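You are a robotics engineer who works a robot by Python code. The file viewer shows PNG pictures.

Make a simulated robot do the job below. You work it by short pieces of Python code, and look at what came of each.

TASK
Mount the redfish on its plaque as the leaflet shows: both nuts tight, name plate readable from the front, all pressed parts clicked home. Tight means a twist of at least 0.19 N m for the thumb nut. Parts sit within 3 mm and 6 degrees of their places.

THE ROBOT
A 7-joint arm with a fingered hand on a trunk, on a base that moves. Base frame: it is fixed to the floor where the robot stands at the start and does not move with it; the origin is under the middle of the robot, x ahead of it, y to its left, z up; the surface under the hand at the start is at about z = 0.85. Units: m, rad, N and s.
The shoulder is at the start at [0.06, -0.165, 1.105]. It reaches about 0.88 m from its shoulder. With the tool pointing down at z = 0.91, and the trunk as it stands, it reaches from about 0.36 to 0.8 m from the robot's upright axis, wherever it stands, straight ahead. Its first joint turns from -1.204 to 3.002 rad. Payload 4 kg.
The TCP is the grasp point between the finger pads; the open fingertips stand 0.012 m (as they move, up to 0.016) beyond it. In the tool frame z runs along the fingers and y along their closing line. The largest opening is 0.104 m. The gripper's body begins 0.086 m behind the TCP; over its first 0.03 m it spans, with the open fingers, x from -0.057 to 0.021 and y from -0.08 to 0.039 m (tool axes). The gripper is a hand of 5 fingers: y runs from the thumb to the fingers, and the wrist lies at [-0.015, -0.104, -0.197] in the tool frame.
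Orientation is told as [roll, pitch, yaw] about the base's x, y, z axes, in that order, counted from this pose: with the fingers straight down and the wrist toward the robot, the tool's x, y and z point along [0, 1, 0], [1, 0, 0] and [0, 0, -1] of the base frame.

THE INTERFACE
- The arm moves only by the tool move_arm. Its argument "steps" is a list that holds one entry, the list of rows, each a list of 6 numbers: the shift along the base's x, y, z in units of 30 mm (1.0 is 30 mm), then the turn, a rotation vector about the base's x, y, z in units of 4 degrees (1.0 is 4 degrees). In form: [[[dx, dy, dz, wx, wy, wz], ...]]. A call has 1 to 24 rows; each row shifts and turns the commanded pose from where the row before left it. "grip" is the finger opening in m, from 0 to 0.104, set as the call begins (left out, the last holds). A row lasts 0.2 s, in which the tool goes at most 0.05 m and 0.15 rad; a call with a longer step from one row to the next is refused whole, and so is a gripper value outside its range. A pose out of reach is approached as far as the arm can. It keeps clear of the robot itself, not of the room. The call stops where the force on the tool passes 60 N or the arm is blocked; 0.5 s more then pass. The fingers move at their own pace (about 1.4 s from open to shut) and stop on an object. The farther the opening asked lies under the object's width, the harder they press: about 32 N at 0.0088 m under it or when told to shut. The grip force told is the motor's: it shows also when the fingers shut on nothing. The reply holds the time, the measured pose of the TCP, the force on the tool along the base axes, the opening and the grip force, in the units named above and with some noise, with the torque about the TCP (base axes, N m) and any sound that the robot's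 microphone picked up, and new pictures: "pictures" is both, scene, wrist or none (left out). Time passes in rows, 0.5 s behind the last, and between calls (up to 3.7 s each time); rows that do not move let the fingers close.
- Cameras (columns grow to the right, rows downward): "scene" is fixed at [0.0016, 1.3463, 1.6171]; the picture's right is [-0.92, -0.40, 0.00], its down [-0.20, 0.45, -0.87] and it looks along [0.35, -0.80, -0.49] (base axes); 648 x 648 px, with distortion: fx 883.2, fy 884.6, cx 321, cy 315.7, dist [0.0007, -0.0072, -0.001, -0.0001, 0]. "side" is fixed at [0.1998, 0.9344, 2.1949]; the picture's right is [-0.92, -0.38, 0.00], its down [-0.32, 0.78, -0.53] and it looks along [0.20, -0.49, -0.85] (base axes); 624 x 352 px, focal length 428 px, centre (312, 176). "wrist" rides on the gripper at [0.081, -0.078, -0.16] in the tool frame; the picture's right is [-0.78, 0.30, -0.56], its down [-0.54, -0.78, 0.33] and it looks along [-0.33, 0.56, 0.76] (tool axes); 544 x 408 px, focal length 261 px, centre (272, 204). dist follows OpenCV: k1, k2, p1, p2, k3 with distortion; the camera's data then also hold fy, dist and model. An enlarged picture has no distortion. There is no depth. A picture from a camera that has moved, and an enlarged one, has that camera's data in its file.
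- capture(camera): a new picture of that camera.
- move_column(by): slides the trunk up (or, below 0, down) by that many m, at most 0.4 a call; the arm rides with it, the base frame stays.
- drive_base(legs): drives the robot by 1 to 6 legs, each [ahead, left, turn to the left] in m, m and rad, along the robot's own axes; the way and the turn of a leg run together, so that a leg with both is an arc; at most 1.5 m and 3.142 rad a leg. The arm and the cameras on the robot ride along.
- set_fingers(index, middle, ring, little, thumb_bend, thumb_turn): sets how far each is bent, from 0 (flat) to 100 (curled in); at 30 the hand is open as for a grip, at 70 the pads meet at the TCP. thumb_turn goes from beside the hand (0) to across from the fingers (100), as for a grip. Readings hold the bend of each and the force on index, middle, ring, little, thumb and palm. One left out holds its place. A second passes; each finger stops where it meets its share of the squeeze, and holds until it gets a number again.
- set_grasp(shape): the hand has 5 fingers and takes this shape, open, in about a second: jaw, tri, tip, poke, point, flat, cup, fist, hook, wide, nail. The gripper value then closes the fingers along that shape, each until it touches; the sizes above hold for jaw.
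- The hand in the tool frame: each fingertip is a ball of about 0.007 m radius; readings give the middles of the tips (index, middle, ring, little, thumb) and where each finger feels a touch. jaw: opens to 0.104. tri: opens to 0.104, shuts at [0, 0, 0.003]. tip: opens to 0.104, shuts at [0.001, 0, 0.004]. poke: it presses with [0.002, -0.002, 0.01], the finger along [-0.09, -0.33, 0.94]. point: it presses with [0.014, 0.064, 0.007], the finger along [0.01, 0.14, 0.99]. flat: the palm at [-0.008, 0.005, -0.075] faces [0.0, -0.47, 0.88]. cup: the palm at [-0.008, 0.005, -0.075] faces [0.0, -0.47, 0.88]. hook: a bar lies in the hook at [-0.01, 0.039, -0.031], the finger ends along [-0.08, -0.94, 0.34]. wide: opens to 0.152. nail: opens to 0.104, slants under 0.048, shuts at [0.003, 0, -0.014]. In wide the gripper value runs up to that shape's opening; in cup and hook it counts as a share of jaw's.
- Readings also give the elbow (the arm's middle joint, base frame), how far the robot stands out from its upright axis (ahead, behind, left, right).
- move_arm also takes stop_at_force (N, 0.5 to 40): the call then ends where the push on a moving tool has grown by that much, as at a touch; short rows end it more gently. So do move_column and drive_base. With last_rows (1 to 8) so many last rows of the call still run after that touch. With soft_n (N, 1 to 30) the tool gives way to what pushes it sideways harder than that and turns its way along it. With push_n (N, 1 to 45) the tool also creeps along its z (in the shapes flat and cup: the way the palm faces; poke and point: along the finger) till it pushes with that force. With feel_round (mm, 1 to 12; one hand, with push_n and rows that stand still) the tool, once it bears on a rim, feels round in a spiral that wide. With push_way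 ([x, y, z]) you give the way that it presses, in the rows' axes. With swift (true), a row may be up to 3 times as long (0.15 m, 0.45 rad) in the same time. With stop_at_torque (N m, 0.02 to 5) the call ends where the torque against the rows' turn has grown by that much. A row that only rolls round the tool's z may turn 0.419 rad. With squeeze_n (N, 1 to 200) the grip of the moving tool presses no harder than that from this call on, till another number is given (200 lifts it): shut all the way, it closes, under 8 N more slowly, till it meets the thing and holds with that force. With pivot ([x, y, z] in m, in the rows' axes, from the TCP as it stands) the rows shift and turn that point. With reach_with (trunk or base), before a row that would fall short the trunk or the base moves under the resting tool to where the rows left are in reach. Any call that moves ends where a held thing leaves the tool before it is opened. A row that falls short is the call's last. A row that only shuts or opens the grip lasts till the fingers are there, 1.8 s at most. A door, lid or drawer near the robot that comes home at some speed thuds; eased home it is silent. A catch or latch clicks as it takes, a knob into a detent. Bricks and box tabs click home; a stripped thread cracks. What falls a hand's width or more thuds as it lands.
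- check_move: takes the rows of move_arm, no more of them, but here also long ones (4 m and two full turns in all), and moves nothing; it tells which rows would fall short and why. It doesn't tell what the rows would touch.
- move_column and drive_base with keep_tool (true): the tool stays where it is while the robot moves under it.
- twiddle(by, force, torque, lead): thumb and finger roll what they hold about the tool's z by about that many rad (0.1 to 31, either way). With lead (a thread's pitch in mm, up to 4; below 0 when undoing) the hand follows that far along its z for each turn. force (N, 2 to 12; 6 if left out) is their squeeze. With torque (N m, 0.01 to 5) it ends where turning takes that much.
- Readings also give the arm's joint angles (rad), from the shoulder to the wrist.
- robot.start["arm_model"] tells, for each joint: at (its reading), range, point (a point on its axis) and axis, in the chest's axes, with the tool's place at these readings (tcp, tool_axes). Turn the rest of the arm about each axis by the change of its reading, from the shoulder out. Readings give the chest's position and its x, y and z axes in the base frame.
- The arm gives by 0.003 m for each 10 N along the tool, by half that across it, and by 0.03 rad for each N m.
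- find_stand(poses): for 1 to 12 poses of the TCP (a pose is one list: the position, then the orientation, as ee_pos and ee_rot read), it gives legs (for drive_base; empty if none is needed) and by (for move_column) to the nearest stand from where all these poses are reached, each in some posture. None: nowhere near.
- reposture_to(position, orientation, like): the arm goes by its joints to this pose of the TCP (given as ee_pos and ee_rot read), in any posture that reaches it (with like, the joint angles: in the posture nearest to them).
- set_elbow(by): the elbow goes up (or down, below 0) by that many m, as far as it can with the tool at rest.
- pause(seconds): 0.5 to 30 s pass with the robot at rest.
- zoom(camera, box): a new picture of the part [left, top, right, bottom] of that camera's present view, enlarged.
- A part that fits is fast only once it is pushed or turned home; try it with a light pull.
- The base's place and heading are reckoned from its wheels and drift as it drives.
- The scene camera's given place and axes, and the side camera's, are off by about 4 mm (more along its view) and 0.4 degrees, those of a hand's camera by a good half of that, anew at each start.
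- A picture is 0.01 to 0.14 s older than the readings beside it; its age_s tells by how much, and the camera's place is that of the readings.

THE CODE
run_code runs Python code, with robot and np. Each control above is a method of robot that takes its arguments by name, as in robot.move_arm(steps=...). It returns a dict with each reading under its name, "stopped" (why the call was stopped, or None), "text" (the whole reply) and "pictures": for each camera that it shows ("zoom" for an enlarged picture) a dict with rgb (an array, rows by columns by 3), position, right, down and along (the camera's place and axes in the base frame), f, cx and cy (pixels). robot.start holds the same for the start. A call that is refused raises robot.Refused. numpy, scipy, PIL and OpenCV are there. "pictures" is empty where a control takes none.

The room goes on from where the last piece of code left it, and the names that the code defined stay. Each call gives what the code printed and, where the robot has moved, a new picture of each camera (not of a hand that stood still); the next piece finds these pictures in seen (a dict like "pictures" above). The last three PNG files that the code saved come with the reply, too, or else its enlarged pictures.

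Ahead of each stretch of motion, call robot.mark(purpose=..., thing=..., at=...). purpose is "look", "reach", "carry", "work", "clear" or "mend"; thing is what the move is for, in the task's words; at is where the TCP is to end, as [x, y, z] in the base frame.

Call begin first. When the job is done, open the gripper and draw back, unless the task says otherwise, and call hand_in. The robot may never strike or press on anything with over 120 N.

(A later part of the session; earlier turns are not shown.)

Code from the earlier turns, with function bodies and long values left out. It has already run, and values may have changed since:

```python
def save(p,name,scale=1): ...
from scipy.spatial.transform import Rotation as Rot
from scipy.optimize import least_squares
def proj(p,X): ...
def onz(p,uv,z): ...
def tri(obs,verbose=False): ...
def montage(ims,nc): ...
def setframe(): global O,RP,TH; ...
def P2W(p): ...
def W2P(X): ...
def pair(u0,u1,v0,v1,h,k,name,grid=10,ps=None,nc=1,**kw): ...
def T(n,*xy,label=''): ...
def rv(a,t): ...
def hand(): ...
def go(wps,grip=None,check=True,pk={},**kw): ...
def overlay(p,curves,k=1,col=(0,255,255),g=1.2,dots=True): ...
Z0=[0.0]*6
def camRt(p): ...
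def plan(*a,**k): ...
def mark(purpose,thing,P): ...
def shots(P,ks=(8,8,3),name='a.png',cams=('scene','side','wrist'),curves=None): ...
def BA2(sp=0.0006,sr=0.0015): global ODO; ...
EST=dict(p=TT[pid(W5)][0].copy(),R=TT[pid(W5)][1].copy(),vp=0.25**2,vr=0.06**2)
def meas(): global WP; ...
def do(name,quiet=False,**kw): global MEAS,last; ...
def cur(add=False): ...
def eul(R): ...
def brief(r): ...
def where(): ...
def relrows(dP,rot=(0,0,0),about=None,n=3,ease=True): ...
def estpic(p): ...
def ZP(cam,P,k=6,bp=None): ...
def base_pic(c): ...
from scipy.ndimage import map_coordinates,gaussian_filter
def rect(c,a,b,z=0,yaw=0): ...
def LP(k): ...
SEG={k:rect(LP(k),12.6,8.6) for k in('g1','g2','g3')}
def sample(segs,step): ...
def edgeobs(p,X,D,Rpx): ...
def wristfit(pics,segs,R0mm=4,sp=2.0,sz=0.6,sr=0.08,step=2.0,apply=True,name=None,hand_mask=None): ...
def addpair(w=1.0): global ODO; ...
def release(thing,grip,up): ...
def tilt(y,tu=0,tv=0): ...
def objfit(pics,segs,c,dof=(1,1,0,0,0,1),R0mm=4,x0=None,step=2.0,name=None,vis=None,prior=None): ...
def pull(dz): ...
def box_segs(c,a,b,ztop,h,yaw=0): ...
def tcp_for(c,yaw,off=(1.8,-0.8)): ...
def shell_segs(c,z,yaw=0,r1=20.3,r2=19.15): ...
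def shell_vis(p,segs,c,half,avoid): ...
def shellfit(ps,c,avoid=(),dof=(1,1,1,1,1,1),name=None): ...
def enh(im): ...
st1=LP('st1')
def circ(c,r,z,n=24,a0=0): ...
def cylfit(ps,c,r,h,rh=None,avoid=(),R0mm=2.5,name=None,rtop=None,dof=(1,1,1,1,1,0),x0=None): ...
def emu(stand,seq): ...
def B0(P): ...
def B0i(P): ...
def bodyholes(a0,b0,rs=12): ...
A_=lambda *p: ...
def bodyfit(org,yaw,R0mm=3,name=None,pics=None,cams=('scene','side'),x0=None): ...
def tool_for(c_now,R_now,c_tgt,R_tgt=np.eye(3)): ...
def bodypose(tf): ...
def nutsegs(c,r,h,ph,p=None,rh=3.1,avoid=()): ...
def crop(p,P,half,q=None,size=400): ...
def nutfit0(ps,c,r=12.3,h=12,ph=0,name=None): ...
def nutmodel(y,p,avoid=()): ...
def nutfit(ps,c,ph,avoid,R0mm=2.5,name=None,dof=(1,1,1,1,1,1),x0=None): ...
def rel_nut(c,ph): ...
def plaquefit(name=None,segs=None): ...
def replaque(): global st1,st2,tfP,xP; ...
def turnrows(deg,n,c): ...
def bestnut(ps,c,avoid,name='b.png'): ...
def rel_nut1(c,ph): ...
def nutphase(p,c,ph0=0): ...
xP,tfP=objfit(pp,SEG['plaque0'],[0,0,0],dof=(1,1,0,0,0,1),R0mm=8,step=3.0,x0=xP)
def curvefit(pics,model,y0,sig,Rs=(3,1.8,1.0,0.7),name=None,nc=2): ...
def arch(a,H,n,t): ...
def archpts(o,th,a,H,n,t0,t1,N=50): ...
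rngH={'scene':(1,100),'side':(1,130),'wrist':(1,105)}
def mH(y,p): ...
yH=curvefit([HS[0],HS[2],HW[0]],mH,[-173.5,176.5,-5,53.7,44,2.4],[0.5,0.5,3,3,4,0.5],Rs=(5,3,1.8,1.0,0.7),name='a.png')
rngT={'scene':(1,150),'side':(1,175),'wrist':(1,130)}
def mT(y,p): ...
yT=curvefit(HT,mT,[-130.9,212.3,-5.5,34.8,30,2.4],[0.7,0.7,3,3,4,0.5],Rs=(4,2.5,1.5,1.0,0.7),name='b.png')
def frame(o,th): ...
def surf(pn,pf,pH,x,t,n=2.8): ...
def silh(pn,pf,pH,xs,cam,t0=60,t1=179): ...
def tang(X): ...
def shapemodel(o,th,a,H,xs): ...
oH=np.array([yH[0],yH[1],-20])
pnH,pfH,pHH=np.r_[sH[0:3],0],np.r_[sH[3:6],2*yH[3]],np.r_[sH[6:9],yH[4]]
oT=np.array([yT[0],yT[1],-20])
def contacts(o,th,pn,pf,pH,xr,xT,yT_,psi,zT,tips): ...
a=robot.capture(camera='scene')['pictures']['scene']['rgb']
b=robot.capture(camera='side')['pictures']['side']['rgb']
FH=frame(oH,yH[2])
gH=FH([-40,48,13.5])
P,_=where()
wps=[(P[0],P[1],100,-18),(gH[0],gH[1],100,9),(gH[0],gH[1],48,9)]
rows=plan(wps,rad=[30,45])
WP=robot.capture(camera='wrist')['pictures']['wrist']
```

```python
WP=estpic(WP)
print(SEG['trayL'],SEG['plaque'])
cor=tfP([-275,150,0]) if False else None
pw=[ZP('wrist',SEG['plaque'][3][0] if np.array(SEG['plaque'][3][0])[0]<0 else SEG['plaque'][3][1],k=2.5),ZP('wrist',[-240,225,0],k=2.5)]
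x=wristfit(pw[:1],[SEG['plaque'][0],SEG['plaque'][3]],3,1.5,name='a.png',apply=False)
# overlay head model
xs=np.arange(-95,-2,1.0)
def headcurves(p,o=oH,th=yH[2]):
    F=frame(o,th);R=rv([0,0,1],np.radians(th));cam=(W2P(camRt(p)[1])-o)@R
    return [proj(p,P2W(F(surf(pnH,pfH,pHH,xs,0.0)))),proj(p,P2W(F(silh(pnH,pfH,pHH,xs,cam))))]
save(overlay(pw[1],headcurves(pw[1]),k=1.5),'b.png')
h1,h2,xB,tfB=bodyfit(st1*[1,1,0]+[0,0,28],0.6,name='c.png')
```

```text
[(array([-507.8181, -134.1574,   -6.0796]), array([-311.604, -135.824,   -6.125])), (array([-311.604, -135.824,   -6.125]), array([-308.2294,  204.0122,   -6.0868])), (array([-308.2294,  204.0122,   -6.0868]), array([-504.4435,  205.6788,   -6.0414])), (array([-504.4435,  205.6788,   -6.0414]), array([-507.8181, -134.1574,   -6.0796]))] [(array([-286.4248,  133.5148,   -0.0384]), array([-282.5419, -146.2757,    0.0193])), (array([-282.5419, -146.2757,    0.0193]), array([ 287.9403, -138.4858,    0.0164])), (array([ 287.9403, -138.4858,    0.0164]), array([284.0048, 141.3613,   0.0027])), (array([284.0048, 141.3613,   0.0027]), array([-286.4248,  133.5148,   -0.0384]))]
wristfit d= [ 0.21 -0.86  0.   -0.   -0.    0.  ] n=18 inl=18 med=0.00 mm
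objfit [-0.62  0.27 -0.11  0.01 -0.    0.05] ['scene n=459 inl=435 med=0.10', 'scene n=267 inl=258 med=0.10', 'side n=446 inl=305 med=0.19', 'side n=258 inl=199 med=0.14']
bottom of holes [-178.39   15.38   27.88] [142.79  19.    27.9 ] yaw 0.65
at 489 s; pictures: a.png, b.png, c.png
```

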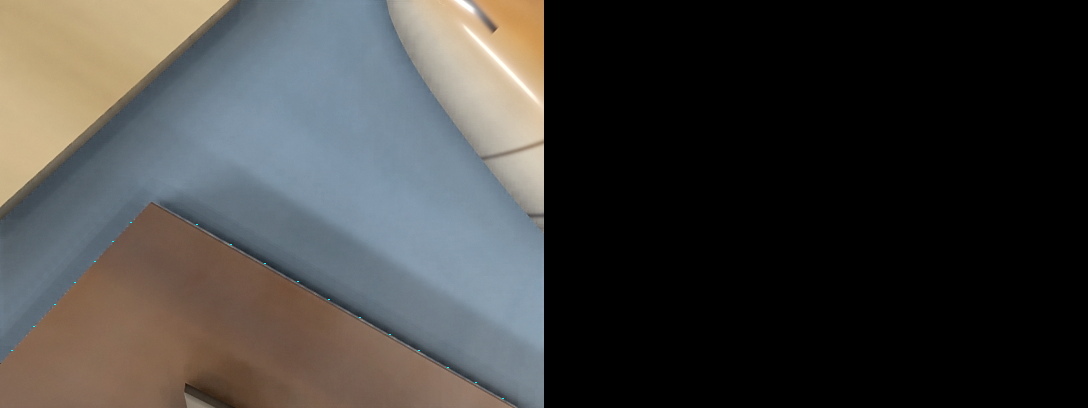

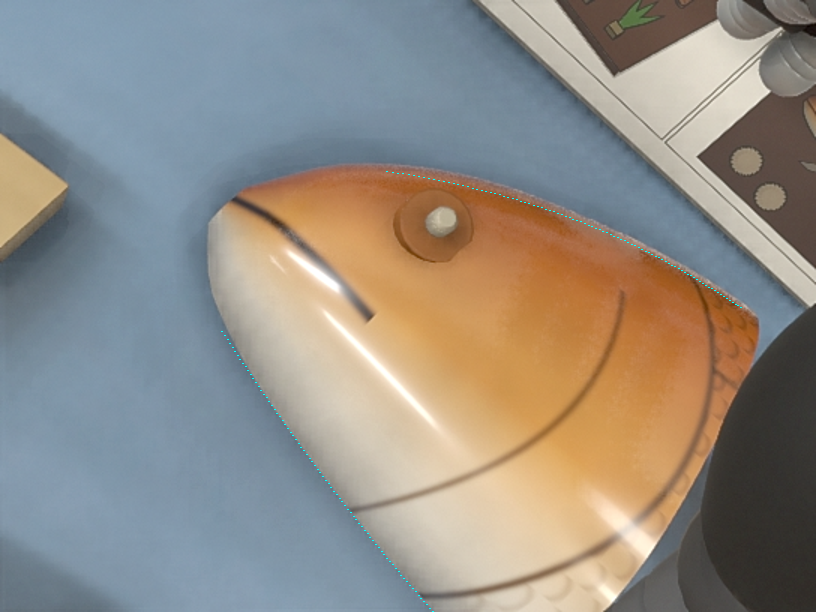

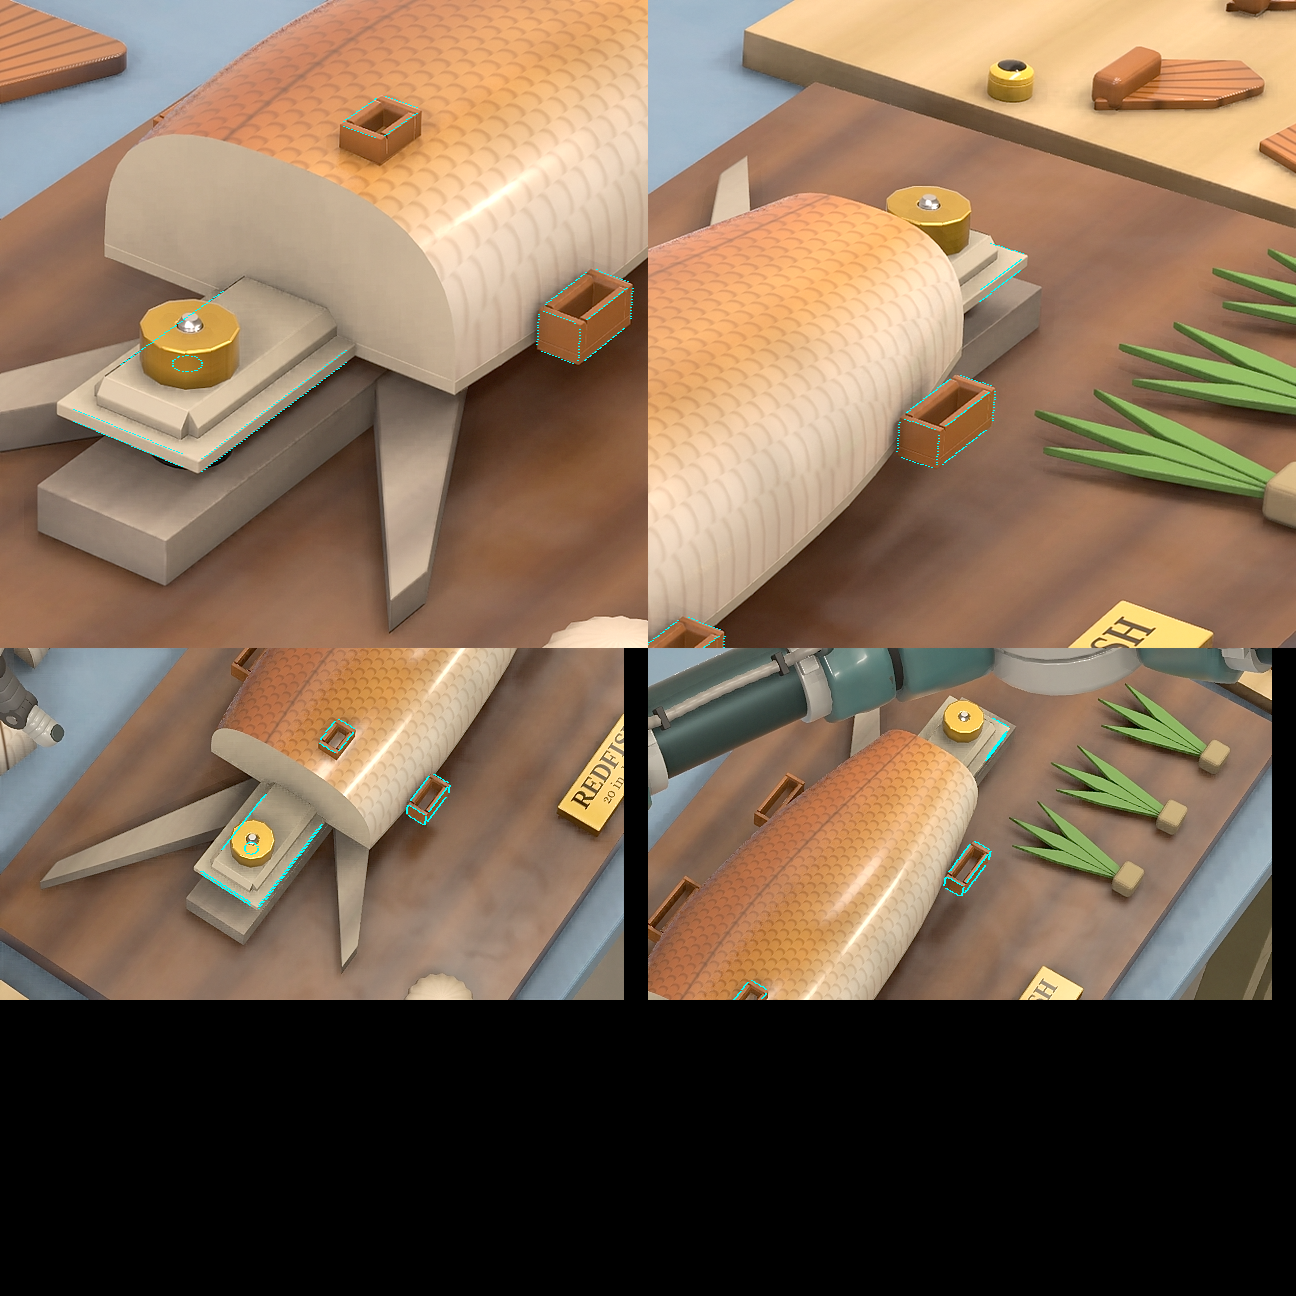

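```python
x=wristfit(pw[:1],[SEG['plaque'][0],SEG['plaque'][3]],3,1.5,step=0.7)
yawB=0.65
BF=[ZP('scene',tfB([43,0,25]),k=8),ZP('side',tfB([43,0,25]),k=8)]
def mA(y,p):
    x_,yc,z0,a,H,n=y
    return archpts(tfB([x_,yc,z0]),yawB,a,H,n,*{'scene':(2,178),'side':(2,178)}[p['cam']],N=90)
yF=curvefit(BF,mA,[43.3,2.3,3.7,54.4,45.06,2.8],[3,3,0.01,1,3,0.01],name='a.png')
yF2=curvefit(BF,mA,[43.3,2.3,3.7,54.4,45.06,2.8],[3,3,3,1,0.01,0.01])
yF3=curvefit(BF,mA,[43.3,2.3,3.7,54.4,45.06,2.8],[3,3,3,1,3,0.3])
BR=[ZP('scene',tfB([285,0,20]),k=8),ZP('side',tfB([285,0,20]),k=8)]
def mB(y,p):
    x_,yc,z0,a,H,n=y
    return archpts(tfB([x_,yc,z0]),yawB,a,H,n,*{'scene':(4,120),'side':(4,140)}[p['cam']],N=70)
yR=curvefit(BR,mB,[285,0,3.7,34.8,34.07,2.8],[3,3,0.01,1,3,0.01],name='b.png')
```

```text
wristfit d= [ 0.21 -0.86  0.   -0.   -0.    0.  ] n=18 inl=18 med=0.00 mm
tool [-208.63  225.91   47.94] [ 8.72 -0.02  0.27]
[42.9   3.09  3.7  54.98 45.33  2.8 ] ['scene 88/88 med 0.04', 'side 86/86 med 0.01']
[42.88  3.09  3.97 54.94 45.06  2.8 ] ['scene 88/88 med 0.05', 'side 86/86 med 0.10']
[42.88  3.09  4.35 54.93 44.71  2.78] ['scene 88/88 med 0.04', 'side 86/86 med 0.01']
[283.19   0.84   3.7   35.01  34.26   2.8 ] ['scene 70/70 med 0.00', 'side 70/70 med 0.00']
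at 489 s; pictures: a.png, b.png
```

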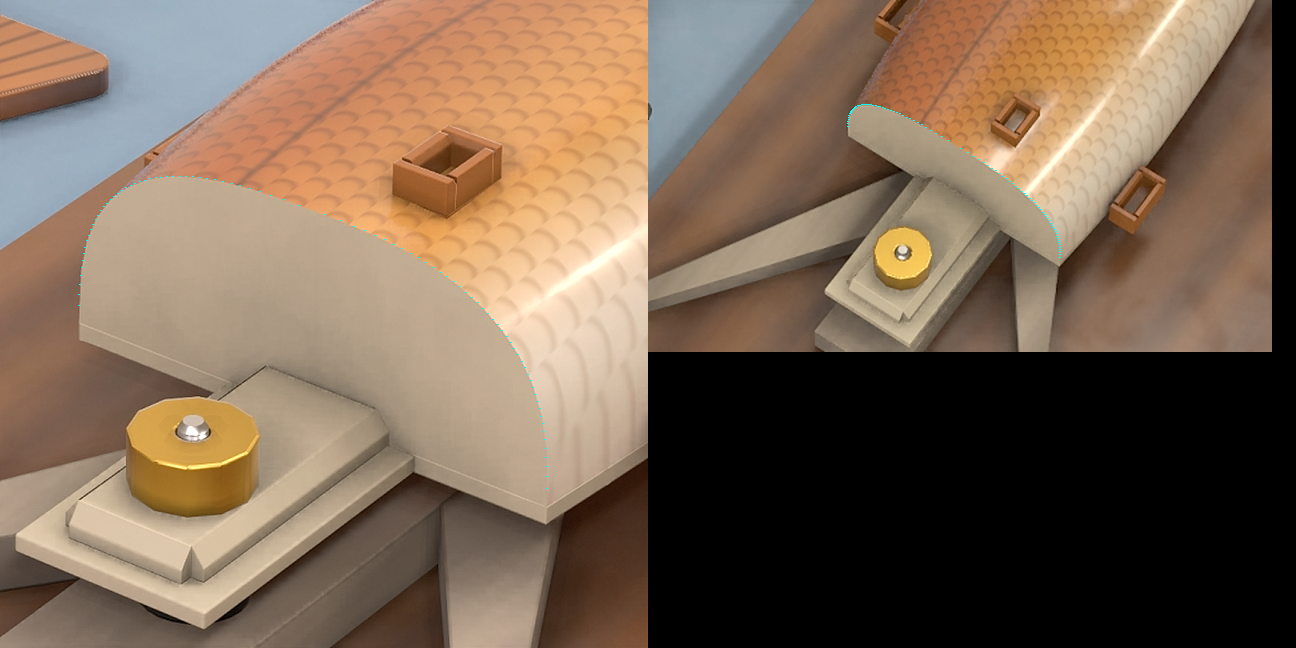

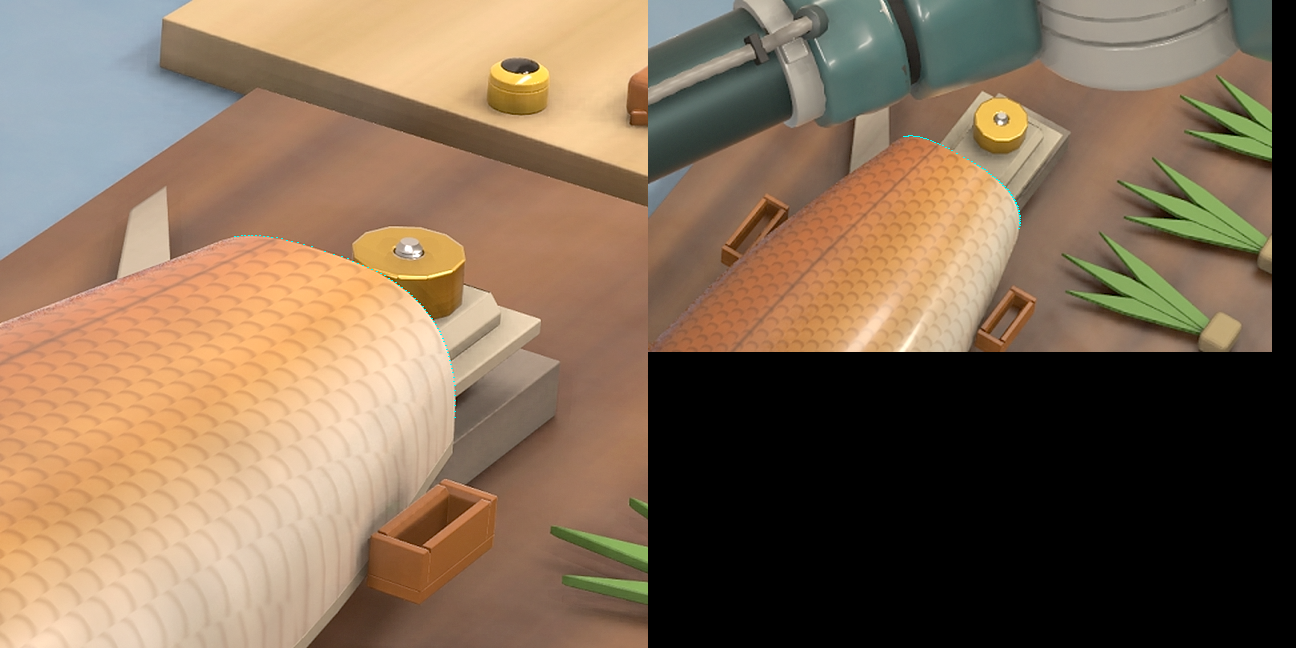

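```python
addpair()
P,_=where()
r=go([(gH[0],gH[1],25,9),(gH[0],gH[1],-6.0,9)],grip=0.118,pk=dict(rad=[10]),stop_at_force=6)
hand()
WP=estpic({**robot.capture(camera='wrist')['pictures']['wrist'],'cam':'wrist'})
ps=shots(gH,ks=(5,5,1.8))
```

```text
odo turn -0.033 dz 0.14 res [[0.1, 0.7, 0.1], [-1.1, -1.0, -0.1], [0.6, 1.2, -1.1], [0.8, 0.1, 0.7], [0.9, -0.8, -0.1], [0.0, 0.4, -0.1]]
4 rows
t=491.2 P=[-209.7  227.7   -6.2] yaw,tU,tV=[ 8.89  0.05 -0.06] F=[0.6 0.  0.1] M=[0.02 0.01 0.  ] w=117.1 ff=0.0 stop=None
bend [27.0, 27.0, 26.0, 25.0, 9.0, 97.0] forces [0.0, 0.0, 0.1, 0.1, 0.1, 0.0] 
tips [[6.6, 65.6, -1.1], [-11.2, 65.9, 0.1], [-26.7, 65.7, -4.2], [-42.9, 60.6, -21.9], [-0.1, -66.5, -1.7]] 
q [1.171, 0.082, -1.454, 0.864, 0.632, -1.002, 1.089] elbow [0.3093, 0.0921, 1.1309] chest [-0.0608, 0.2705, 1.2614]
at 491 s; pictures: scene, wrist, side, a.png
```

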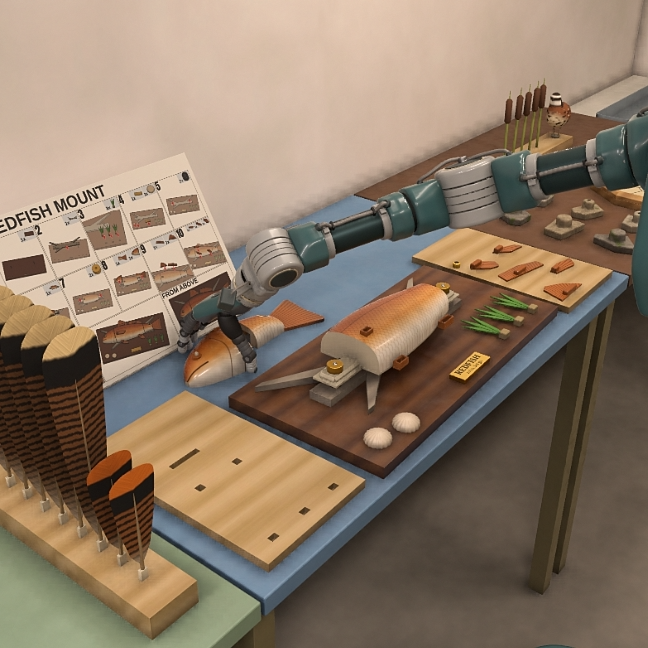

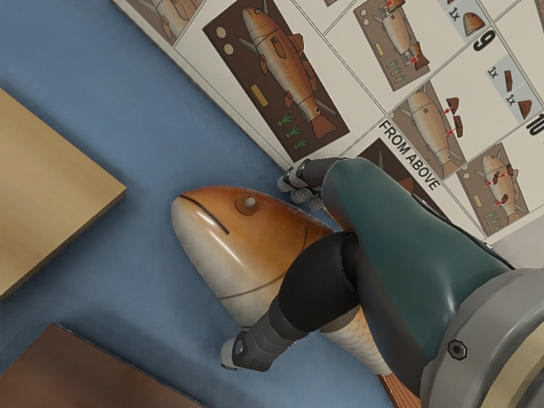

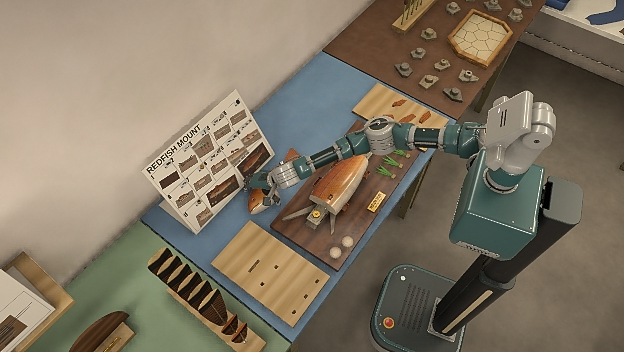

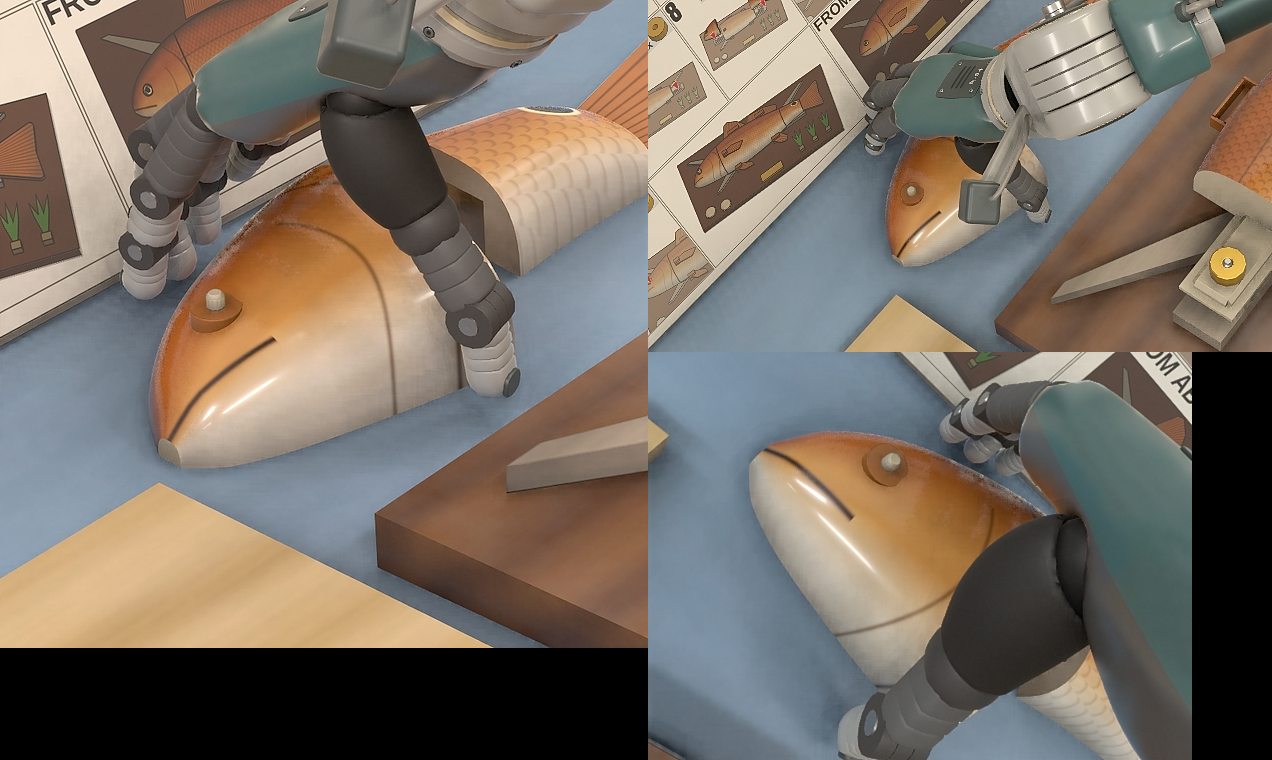

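```python
HR=[ZP('scene',[-245,225,0],k=9),ZP('side',[-245,225,0],k=9),ZP('wrist',[-250,225,0],k=3.5)]
HRw=ZP('wrist',[-235,220,0],k=2.2)
pair(-295,-225,205,260,5,10,'a.png',ps=HR,nc=2,grid=10)
save(montage([overlay(p,headcurves(p),k=1) for p in HR],2),'b.png')
```

```text
at 491 s; pictures: a.png, b.png
```

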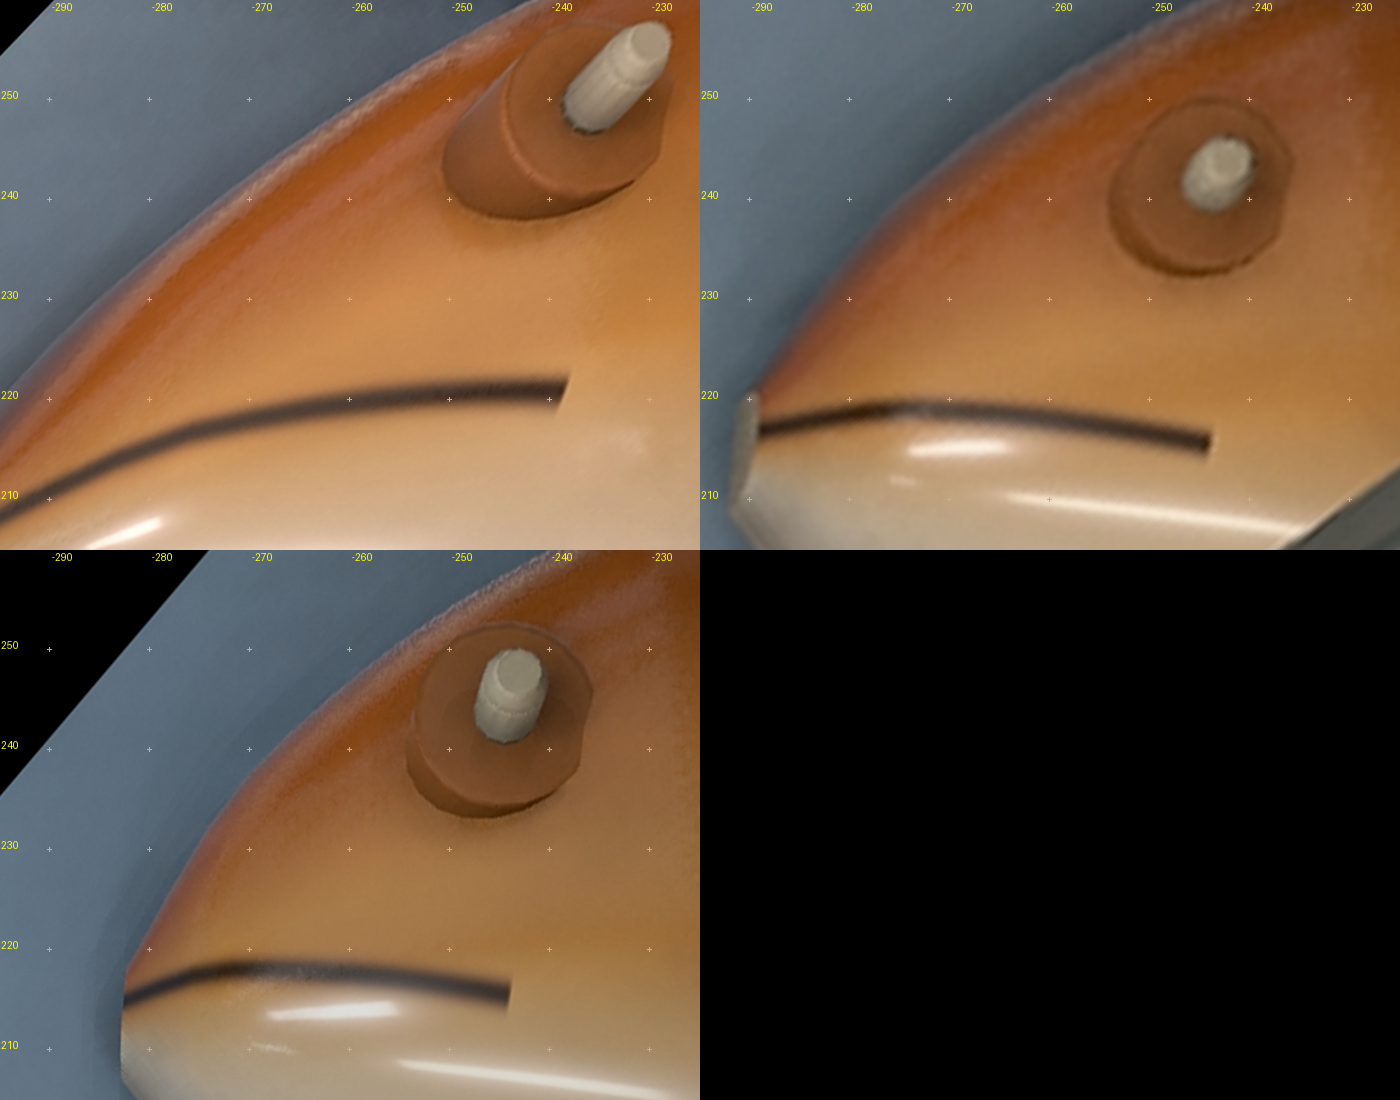

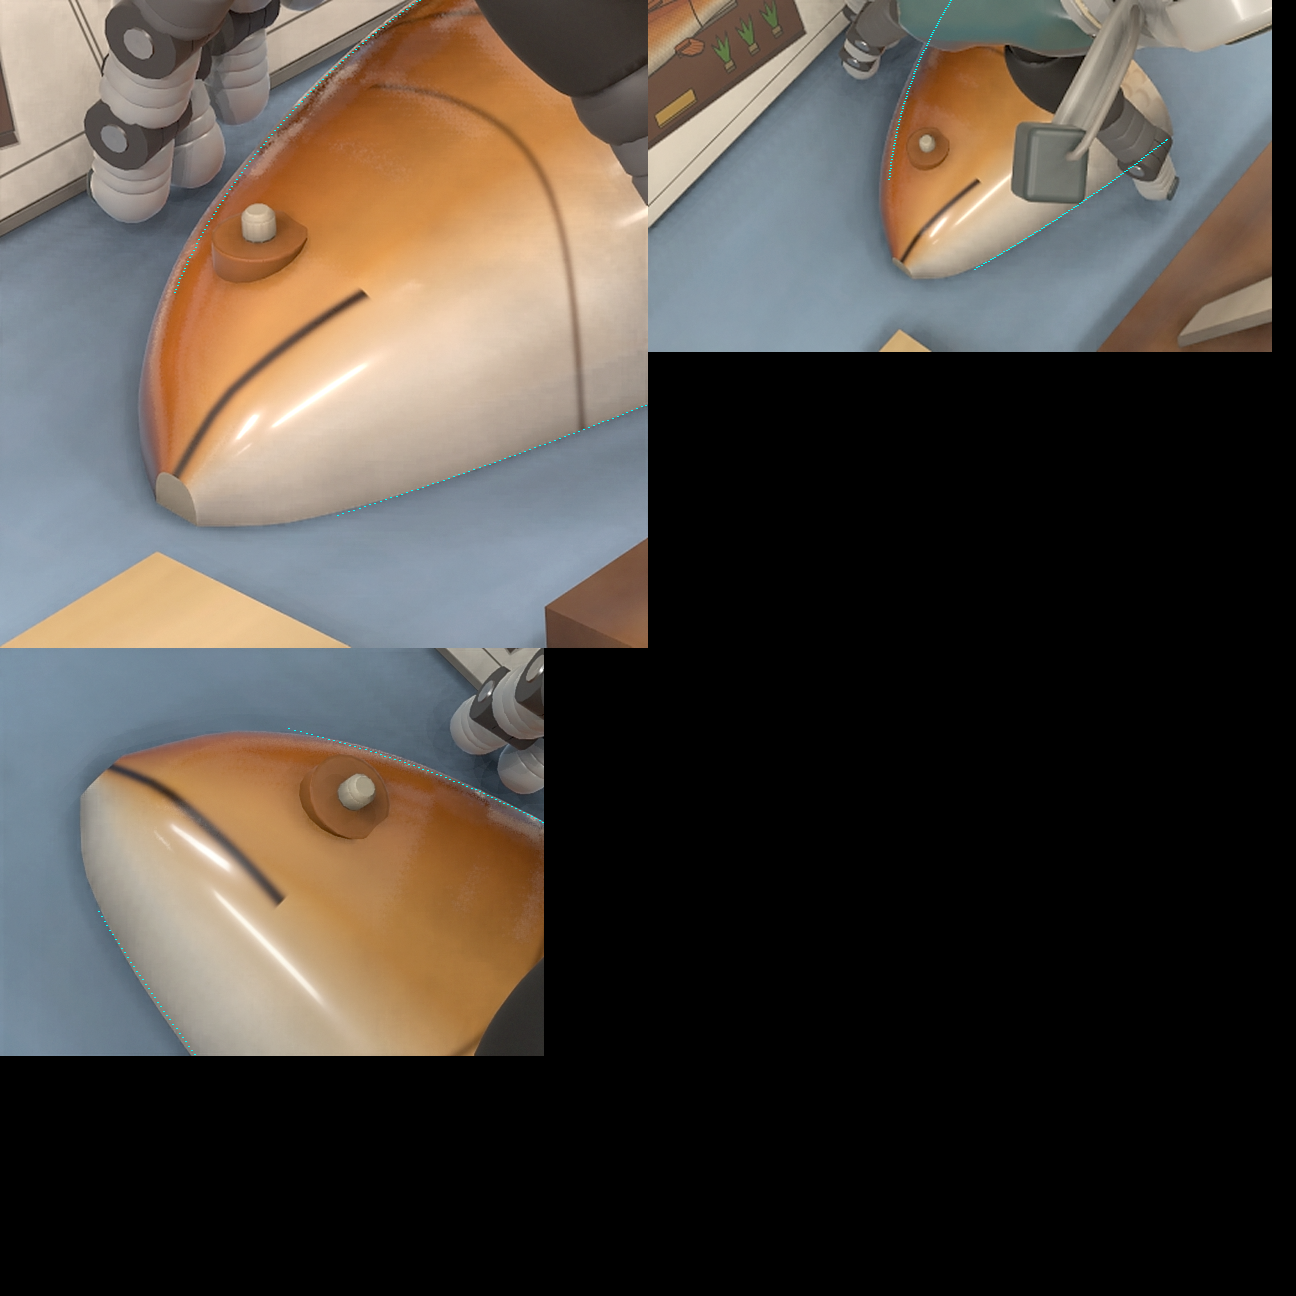

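```python
pinT=T('a',(650,40),(1232,157),(518,671),label='pin top')
mouthE=T('a',(563,391),(1210,443),(510,994),label='mouth end')
RH0=rv([0,0,1],np.radians(yH[2]));toH=lambda P:(np.asarray(P,float)-oH)@RH0
print(toH(pinT),toH(mouthE))
sn=W2P(onz(HR[0],(198,526),P2W([0,0,-20])[2])) if False else None
X,e=tri([(HR[0],(198,526)),(HR[1],(911-648,278))]);print(toH(W2P(X)),e)
X,e=tri([(HR[0],(177,474)),(HR[1],(903-648,261))]);print(toH(W2P(X)),e)
```

```text
pin top [-246.9  237.6   19.8] [0.39, 0.2, 0.47]
mouth end [-246.   212.8   11.5] [0.46, 0.35, 0.71]
[-78.447   54.4862  39.7962] [-75.3054  29.9167  31.4584]
[-113.6488   33.7978   -0.407 ] [0.38, 0.38]
[-113.4284   37.8045    8.5314] [0.25, 0.25]
at 491 s; pictures: none, as the robot has not moved
```

```python
def lineobs(p,X,D,Rpx,wmm=1.0):
    q=proj(p,P2W(X));t=proj(p,P2W(X+0.2*D))-q;t/=np.linalg.norm(t,axis=1)[:,None];n=np.stack([-t[:,1],t[:,0]],1)
    sc=float(np.mean(p['f']/np.linalg.norm(P2W(X)-camRt(p)[1],axis=1)/1000));sg=max(1.0,wmm*sc*0.5)
    g=np.sqrt(p['rgb'].astype(np.float32).mean(2))*16;G=gaussian_filter(g,sg*2.2)-gaussian_filter(g,sg)
    H,W=g.shape;Rpx=np.broadcast_to(Rpx,len(q));Rm=Rpx.max();s_=np.arange(-Rm,Rm+.01,0.25)
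    ok=(q[:,0]>Rpx+2)&(q[:,0]<W-Rpx-2)&(q[:,1]>Rpx+2)&(q[:,1]<H-Rpx-2)
    xy=q[:,None]+n[:,None]*s_[None,:,None]-0.5;pr=map_coordinates(G,[xy[...,1],xy[...,0]],order=3,mode='nearest')
    i=(pr*(np.abs(s_)[None]<=Rpx[:,None])).argmax(1);ok&=(pr[np.arange(len(q)),i]>3)&(np.abs(s_[i])<Rpx-0.3)
    return q+n*s_[i][:,None],n,ok
def gfit(pics,model,y0,sig,Rs=(3,1.8,1.0,0.7),name=None,nc=2,k=1):
    """model(y,p)-> list of (points,kind); kind 0 = edge, >0 = dark line of that width"""
    y0=np.array(y0,float);y=y0.copy();sig=np.array(sig,float)
    for Rmm in Rs:
        ob=[]
        for p in pics:
            o=[]
            for X,kd in model(y,p):
                D=tang(X);sc=p['f']/np.linalg.norm(P2W(X)-camRt(p)[1],axis=1)/1000
                m,n,ok=(lineobs(p,X,D,np.maximum(Rmm*sc,2.0),kd) if kd else edgeobs(p,X,D,np.maximum(Rmm*sc,2.0)));o.append((m,n,ok,sc))
            ob.append((p,)+tuple(np.concatenate(z) for z in zip(*o)))
        cc=max(0.25,Rmm/4)
        def res(y): return [(((proj(p,P2W(np.concatenate([X for X,_ in model(y,p)])))-m)*n).sum(1)/sc)[ok] for p,m,n,ok,sc in ob]
        def f(z):
            y=y0+z*sig;r=np.concatenate(res(y))/cc
            return np.concatenate([np.sign(r)*np.sqrt(np.log1p(r**2)),z])
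        y=y0+sig*least_squares(f,(y-y0)/sig+1e-3).x
    print(np.round(y,2),['%s %d/%d med %.2f'%(p['cam'],(np.abs(r)<0.3).sum(),len(r),np.median(np.abs(r)) if len(r) else -1) for p,r in zip(pics,res(y))])
    if name: save(montage([overlay(p,[proj(p,P2W(X)) for X,_ in model(y,p)],g=1.15,k=k) for p in pics],nc),name)
    return y
def ring(c,r,t0=0,t1=360,N=30):
    t=np.radians(np.linspace(t0,t1,N));return np.array(c,float)+r*np.stack([np.cos(t),np.sin(t),0*t],1)
ss=HR[:2]
ysn=gfit(ss,lambda y,p:[(FH(archpts([y[0],y[1],0],0,y[2],y[3],2.8,3,177,N=24)[0]),0),(FH(np.linspace([y[0],y[1]-y[2]+1,0],[y[0],y[1]+y[2]-1,0],8)),0)],[-113.6,39.5,5.8,9],[1,2,1,1],Rs=(1.5,1,0.7),name='a.png')
ypin=gfit(ss,lambda y,p:[(FH(ring(y[:3],y[3],N=16)),0),(FH(ring([y[0],y[1],y[4]],y[5],60,260,N=24)),0)],[-78.45,54.5,39.8,2.1,34.8,8.7],[1,1,1,.3,1,.5],Rs=(1,0.7,0.5),name='b.png')
# gill line by back-projection on the surface model
def onsurf(p,uv,F_,pn,pf,pH,x0,t0):
    f=lambda z:proj(p,P2W(F_(surf(pn,pf,pH,z[0],z[1]))))-uv
    s=least_squares(f,[x0,t0]);return s.x
gl=[];z=[-45,10]
for uv in [(581,415),(578,360),(572,300),(563,240),(548,185),(520,138),(480,108),(430,91),(385,86)]:
    z=onsurf(HR[0],np.array(uv),FH,pnH,pfH,pHH,*z);gl.append(z)
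gl=np.array(gl);print(gl.round(1))
```

```text
[-113.92   38.52    5.35    8.04] ['scene 32/32 med 0.03', 'side 32/32 med 0.05']
[-78.91  53.91  40.46   1.95  35.11   8.71] ['scene 38/39 med 0.09', 'side 37/40 med 0.09']
[[-47.4   1.6]
 [-46.9  12.9]
 [-45.1  28.5]
 [-41.7  45.4]
 [-37.3  61.7]
 [-33.5  77.1]
 [-32.4  87.9]
 [-34.2  94.1]
 [-37.4 103.2]]
at 491 s; pictures: a.png, b.png
```

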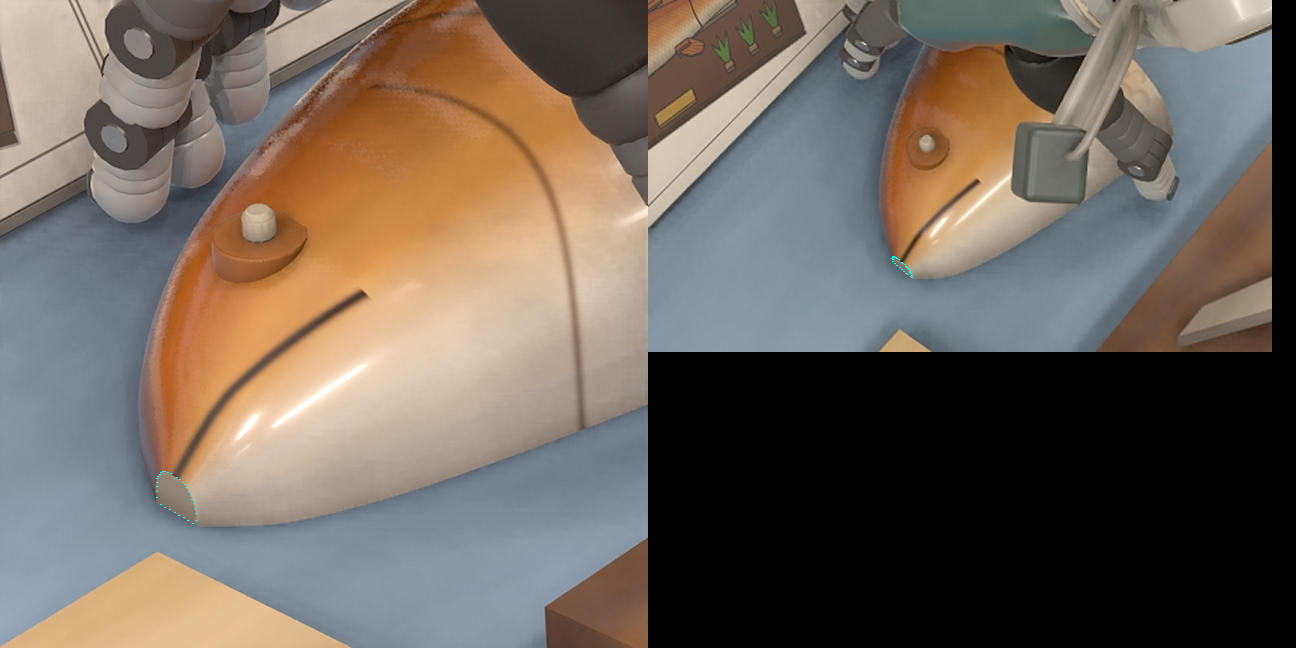

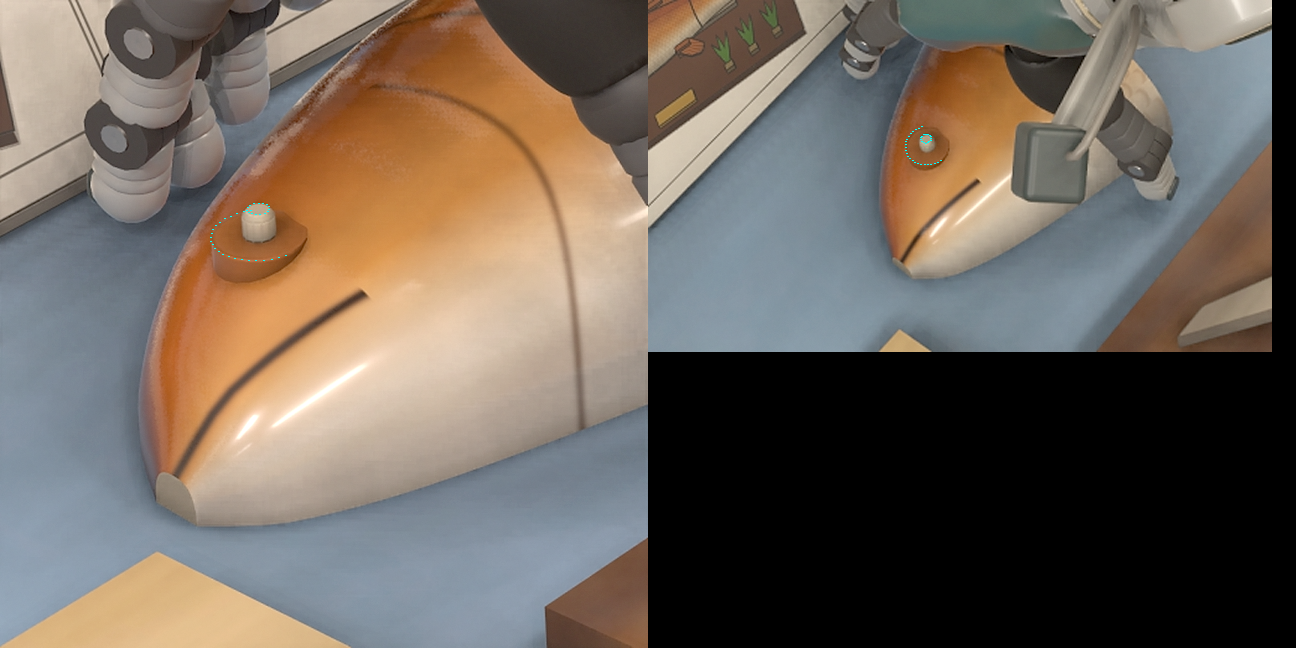

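```python
from scipy.interpolate import CubicSpline
tk=np.array([3,20,40,60,76,88,97]);tt=np.r_[np.linspace(4,80,36),np.linspace(81,96,22)]
gillX=lambda y:surf(pnH,pfH,pHH,CubicSpline(tk,y)(tt),tt)
ygl=gfit(HR[:1],lambda y,p:[(FH(gillX(y)),1.0)],np.interp(tk,gl[:,1],gl[:,0]),[1.5]*7,Rs=(1.5,1,0.7))
xk=np.array([-113,-106,-98,-88,-77]);xx=np.linspace(-112,-77,36)
mouthX=lambda y:np.stack([xx,CubicSpline(xk,y[:5])(xx),CubicSpline(xk,y[5:])(xx)],1)
ym=gfit(HR,lambda y,p:[(FH(mouthX(y)),2.0)],[37.7,36.5,35,32.5,30.2,9,16,22,27,31],[2]*10,Rs=(3,2,1))
HM={'near':(surf(pnH,pfH,pHH,np.arange(-95,-2,1.5),0.0),0),
 'snout':(archpts([ysn[0],ysn[1],0],0,ysn[2],ysn[3],2.8,3,177,N=24)[0],0),
 'snoutb':(np.linspace([ysn[0],ysn[1]-ysn[2]+1,0],[ysn[0],ysn[1]+ysn[2]-1,0],8),0),
 'pin':(ring(ypin[:3],ypin[3],N=16),0),'seat':(ring([ypin[0],ypin[1],ypin[4]],ypin[5],60,260,N=24),0),
 'gill':(gillX(ygl),1.0),'mouth':(mouthX(ym),2.0),
 'arch':(archpts([0,yH[3],0],0,yH[3],yH[4],2.8,2,100,N=50)[0],0)}
def posefit(pics,M,o,R,c,use,sig=(3,3,3,2,2,3),Rs=(3,1.8,1.0,0.7),name=None,y0=None):
    """M: model curves in the part's frame; o,R: start pose; c: turning centre in the part's frame; use: cam -> curve names"""
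    o=np.array(o,float);c=np.array(c,float)
    def pose(y):
        R2=Rot.from_rotvec(np.radians(y[3:])).as_matrix()@R;return o+R@c+y[:3]-R2@c,R2
    def m(y,p):
        o2,R2=pose(y);return [(o2+M[k][0]@R2.T,M[k][1]) for k in use[p['cam']]]
    y=gfit(pics,m,np.zeros(6) if y0 is None else y0,sig,Rs=Rs,name=name);o2,R2=pose(y)
    print(' origin',np.round(o2,2),'rot(u,v,z)',np.round(np.degrees(Rot.from_matrix(R2).as_rotvec()),2));return o2,R2
useH={'scene':['near','snout','snoutb','pin','seat','gill','mouth'],'side':['near','snout','snoutb','pin','seat','mouth'],'wrist':['near','pin','seat','mouth','gill']}
_=posefit(HR[:2],HM,oH,RH0,[-50,50,15],useH,name='a.png')
_=posefit([HR[2],HRw],HM,oH,RH0,[-50,50,15],useH,sig=(3,3,.01,.01,.01,3),name='b.png')
```

```text
[-47.36 -46.15 -42.78 -38.   -34.5  -33.37 -35.84] ['scene 58/58 med 0.01']
[37.69 35.95 34.39 32.02 29.38  8.6  18.34 23.89 28.6  32.15] ['scene 36/36 med 0.03', 'side 36/36 med 0.10', 'wrist 11/36 med 0.60']
[ 0.02 -0.03  0.   -0.24 -0.02 -0.08] ['scene 200/206 med 0.04', 'side 151/163 med 0.08']
 origin [-173.67  176.18  -19.75] rot(u,v,z) [-0.24 -0.03 -5.18]
[ 1.09 -0.85  0.   -0.    0.   -0.18] ['wrist 87/108 med 0.20', 'wrist 156/172 med 0.18']
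 origin [-172.69  175.34  -20.  ] rot(u,v,z) [-0.    0.   -5.28]
at 491 s; pictures: a.png, b.png
```

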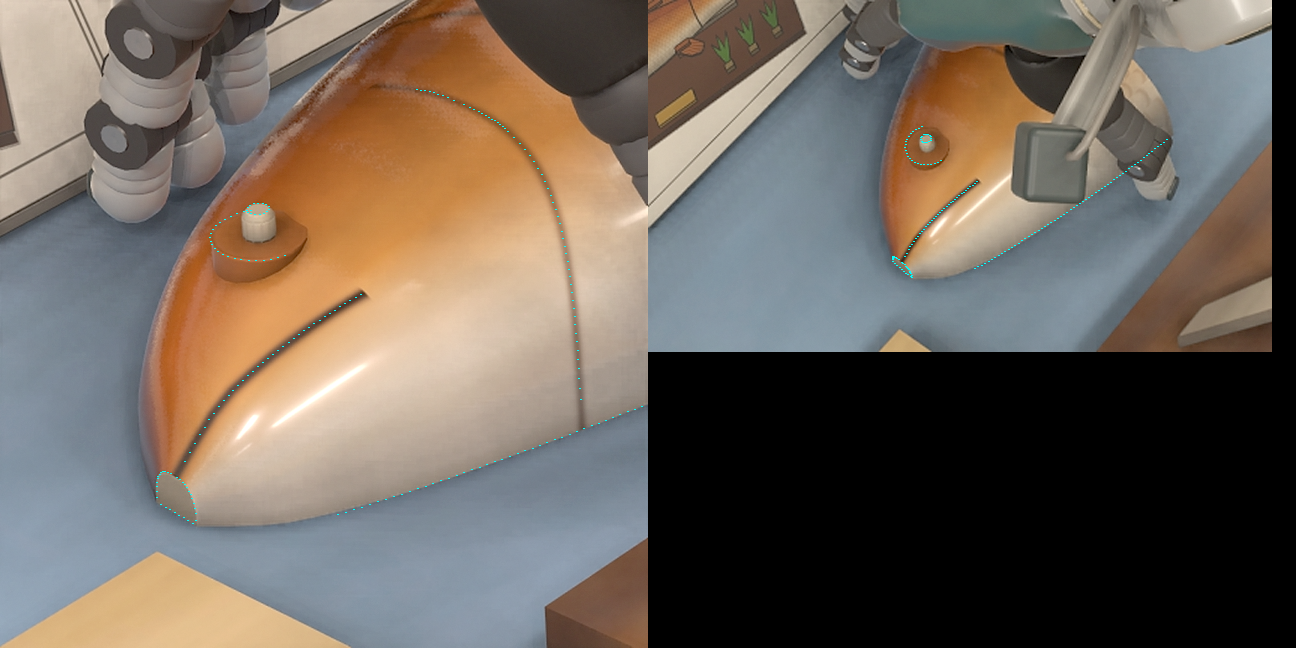

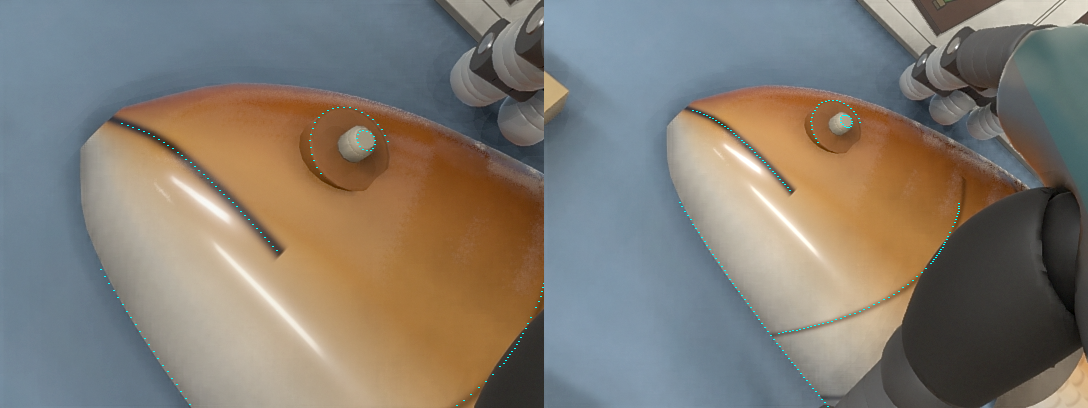

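```python
EST['p']=EST['p']+RP@np.array([-1.0,0.8,0])/1000
r=do('move_arm',steps=[[Z0]],grip=0.0,squeeze_n=20);hand()
def headpics(o,R):
    c=o+R@np.array([-62,42,15]);return [ZP('scene',c,k=7),ZP('side',c,k=8),ZP('wrist',o+R@np.array([-62,45,20]),k=2.2)]
pp=headpics(oH,RH0)
o1,R1=posefit(pp[:2],HM,oH,RH0,[-50,50,15],useH,sig=(5,5,2,2,2,5),Rs=(5,3,1.8,1,0.7),name='a.png')
o1w,R1w=posefit(pp[2:],HM,o1,R1,[-50,50,15],useH,sig=(3,3,.01,.01,.01,3),name='b.png')
```

```text
t=492.7 P=[-210.6  228.4   -6.2] yaw,tU,tV=[ 8.85  0.06 -0.08] F=[-0.1  0.2  0.5] M=[ 0.02 -0.01  0.02] w=92.1 ff=19.5 stop=None
   > mean force: [-0.12, -0.1, 0.15]
   > touch: [[0.004, 0.0448, 0.0043], [-0.0124, 0.0468, 0.0036], [-0.028, 0.0471, 0.0002], -, [-0.0012, -0.045, -0.0061]]
bend [37.0, 35.0, 35.0, 36.0, 33.0, 98.0] forces [3.3, 2.7, 2.0, 0.0, 8.3, 0.1] 
tips [[5.6, 50.2, 5.5], [-11.0, 52.4, 4.5], [-27.6, 53.4, 0.0], [-43.1, 50.9, -15.9], [1.3, -52.2, 4.0]] 
q [1.173, 0.082, -1.452, 0.864, 0.632, -1.002, 1.089] elbow [0.3093, 0.0921, 1.1309] chest [-0.0609, 0.2705, 1.2614]
[ 0.44 -0.1  -0.05 -0.21 -0.08 -0.97] ['scene 209/220 med 0.04', 'side 143/159 med 0.10']
 origin [-174.08  175.41  -19.79] rot(u,v,z) [-0.2  -0.09 -6.07]
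[-0.1  -0.15  0.   -0.    0.   -0.11] ['wrist 137/155 med 0.11']
 origin [-174.28  175.18  -19.78] rot(u,v,z) [-0.2  -0.09 -6.18]
at 493 s; pictures: scene, wrist, side, a.png, b.png
```

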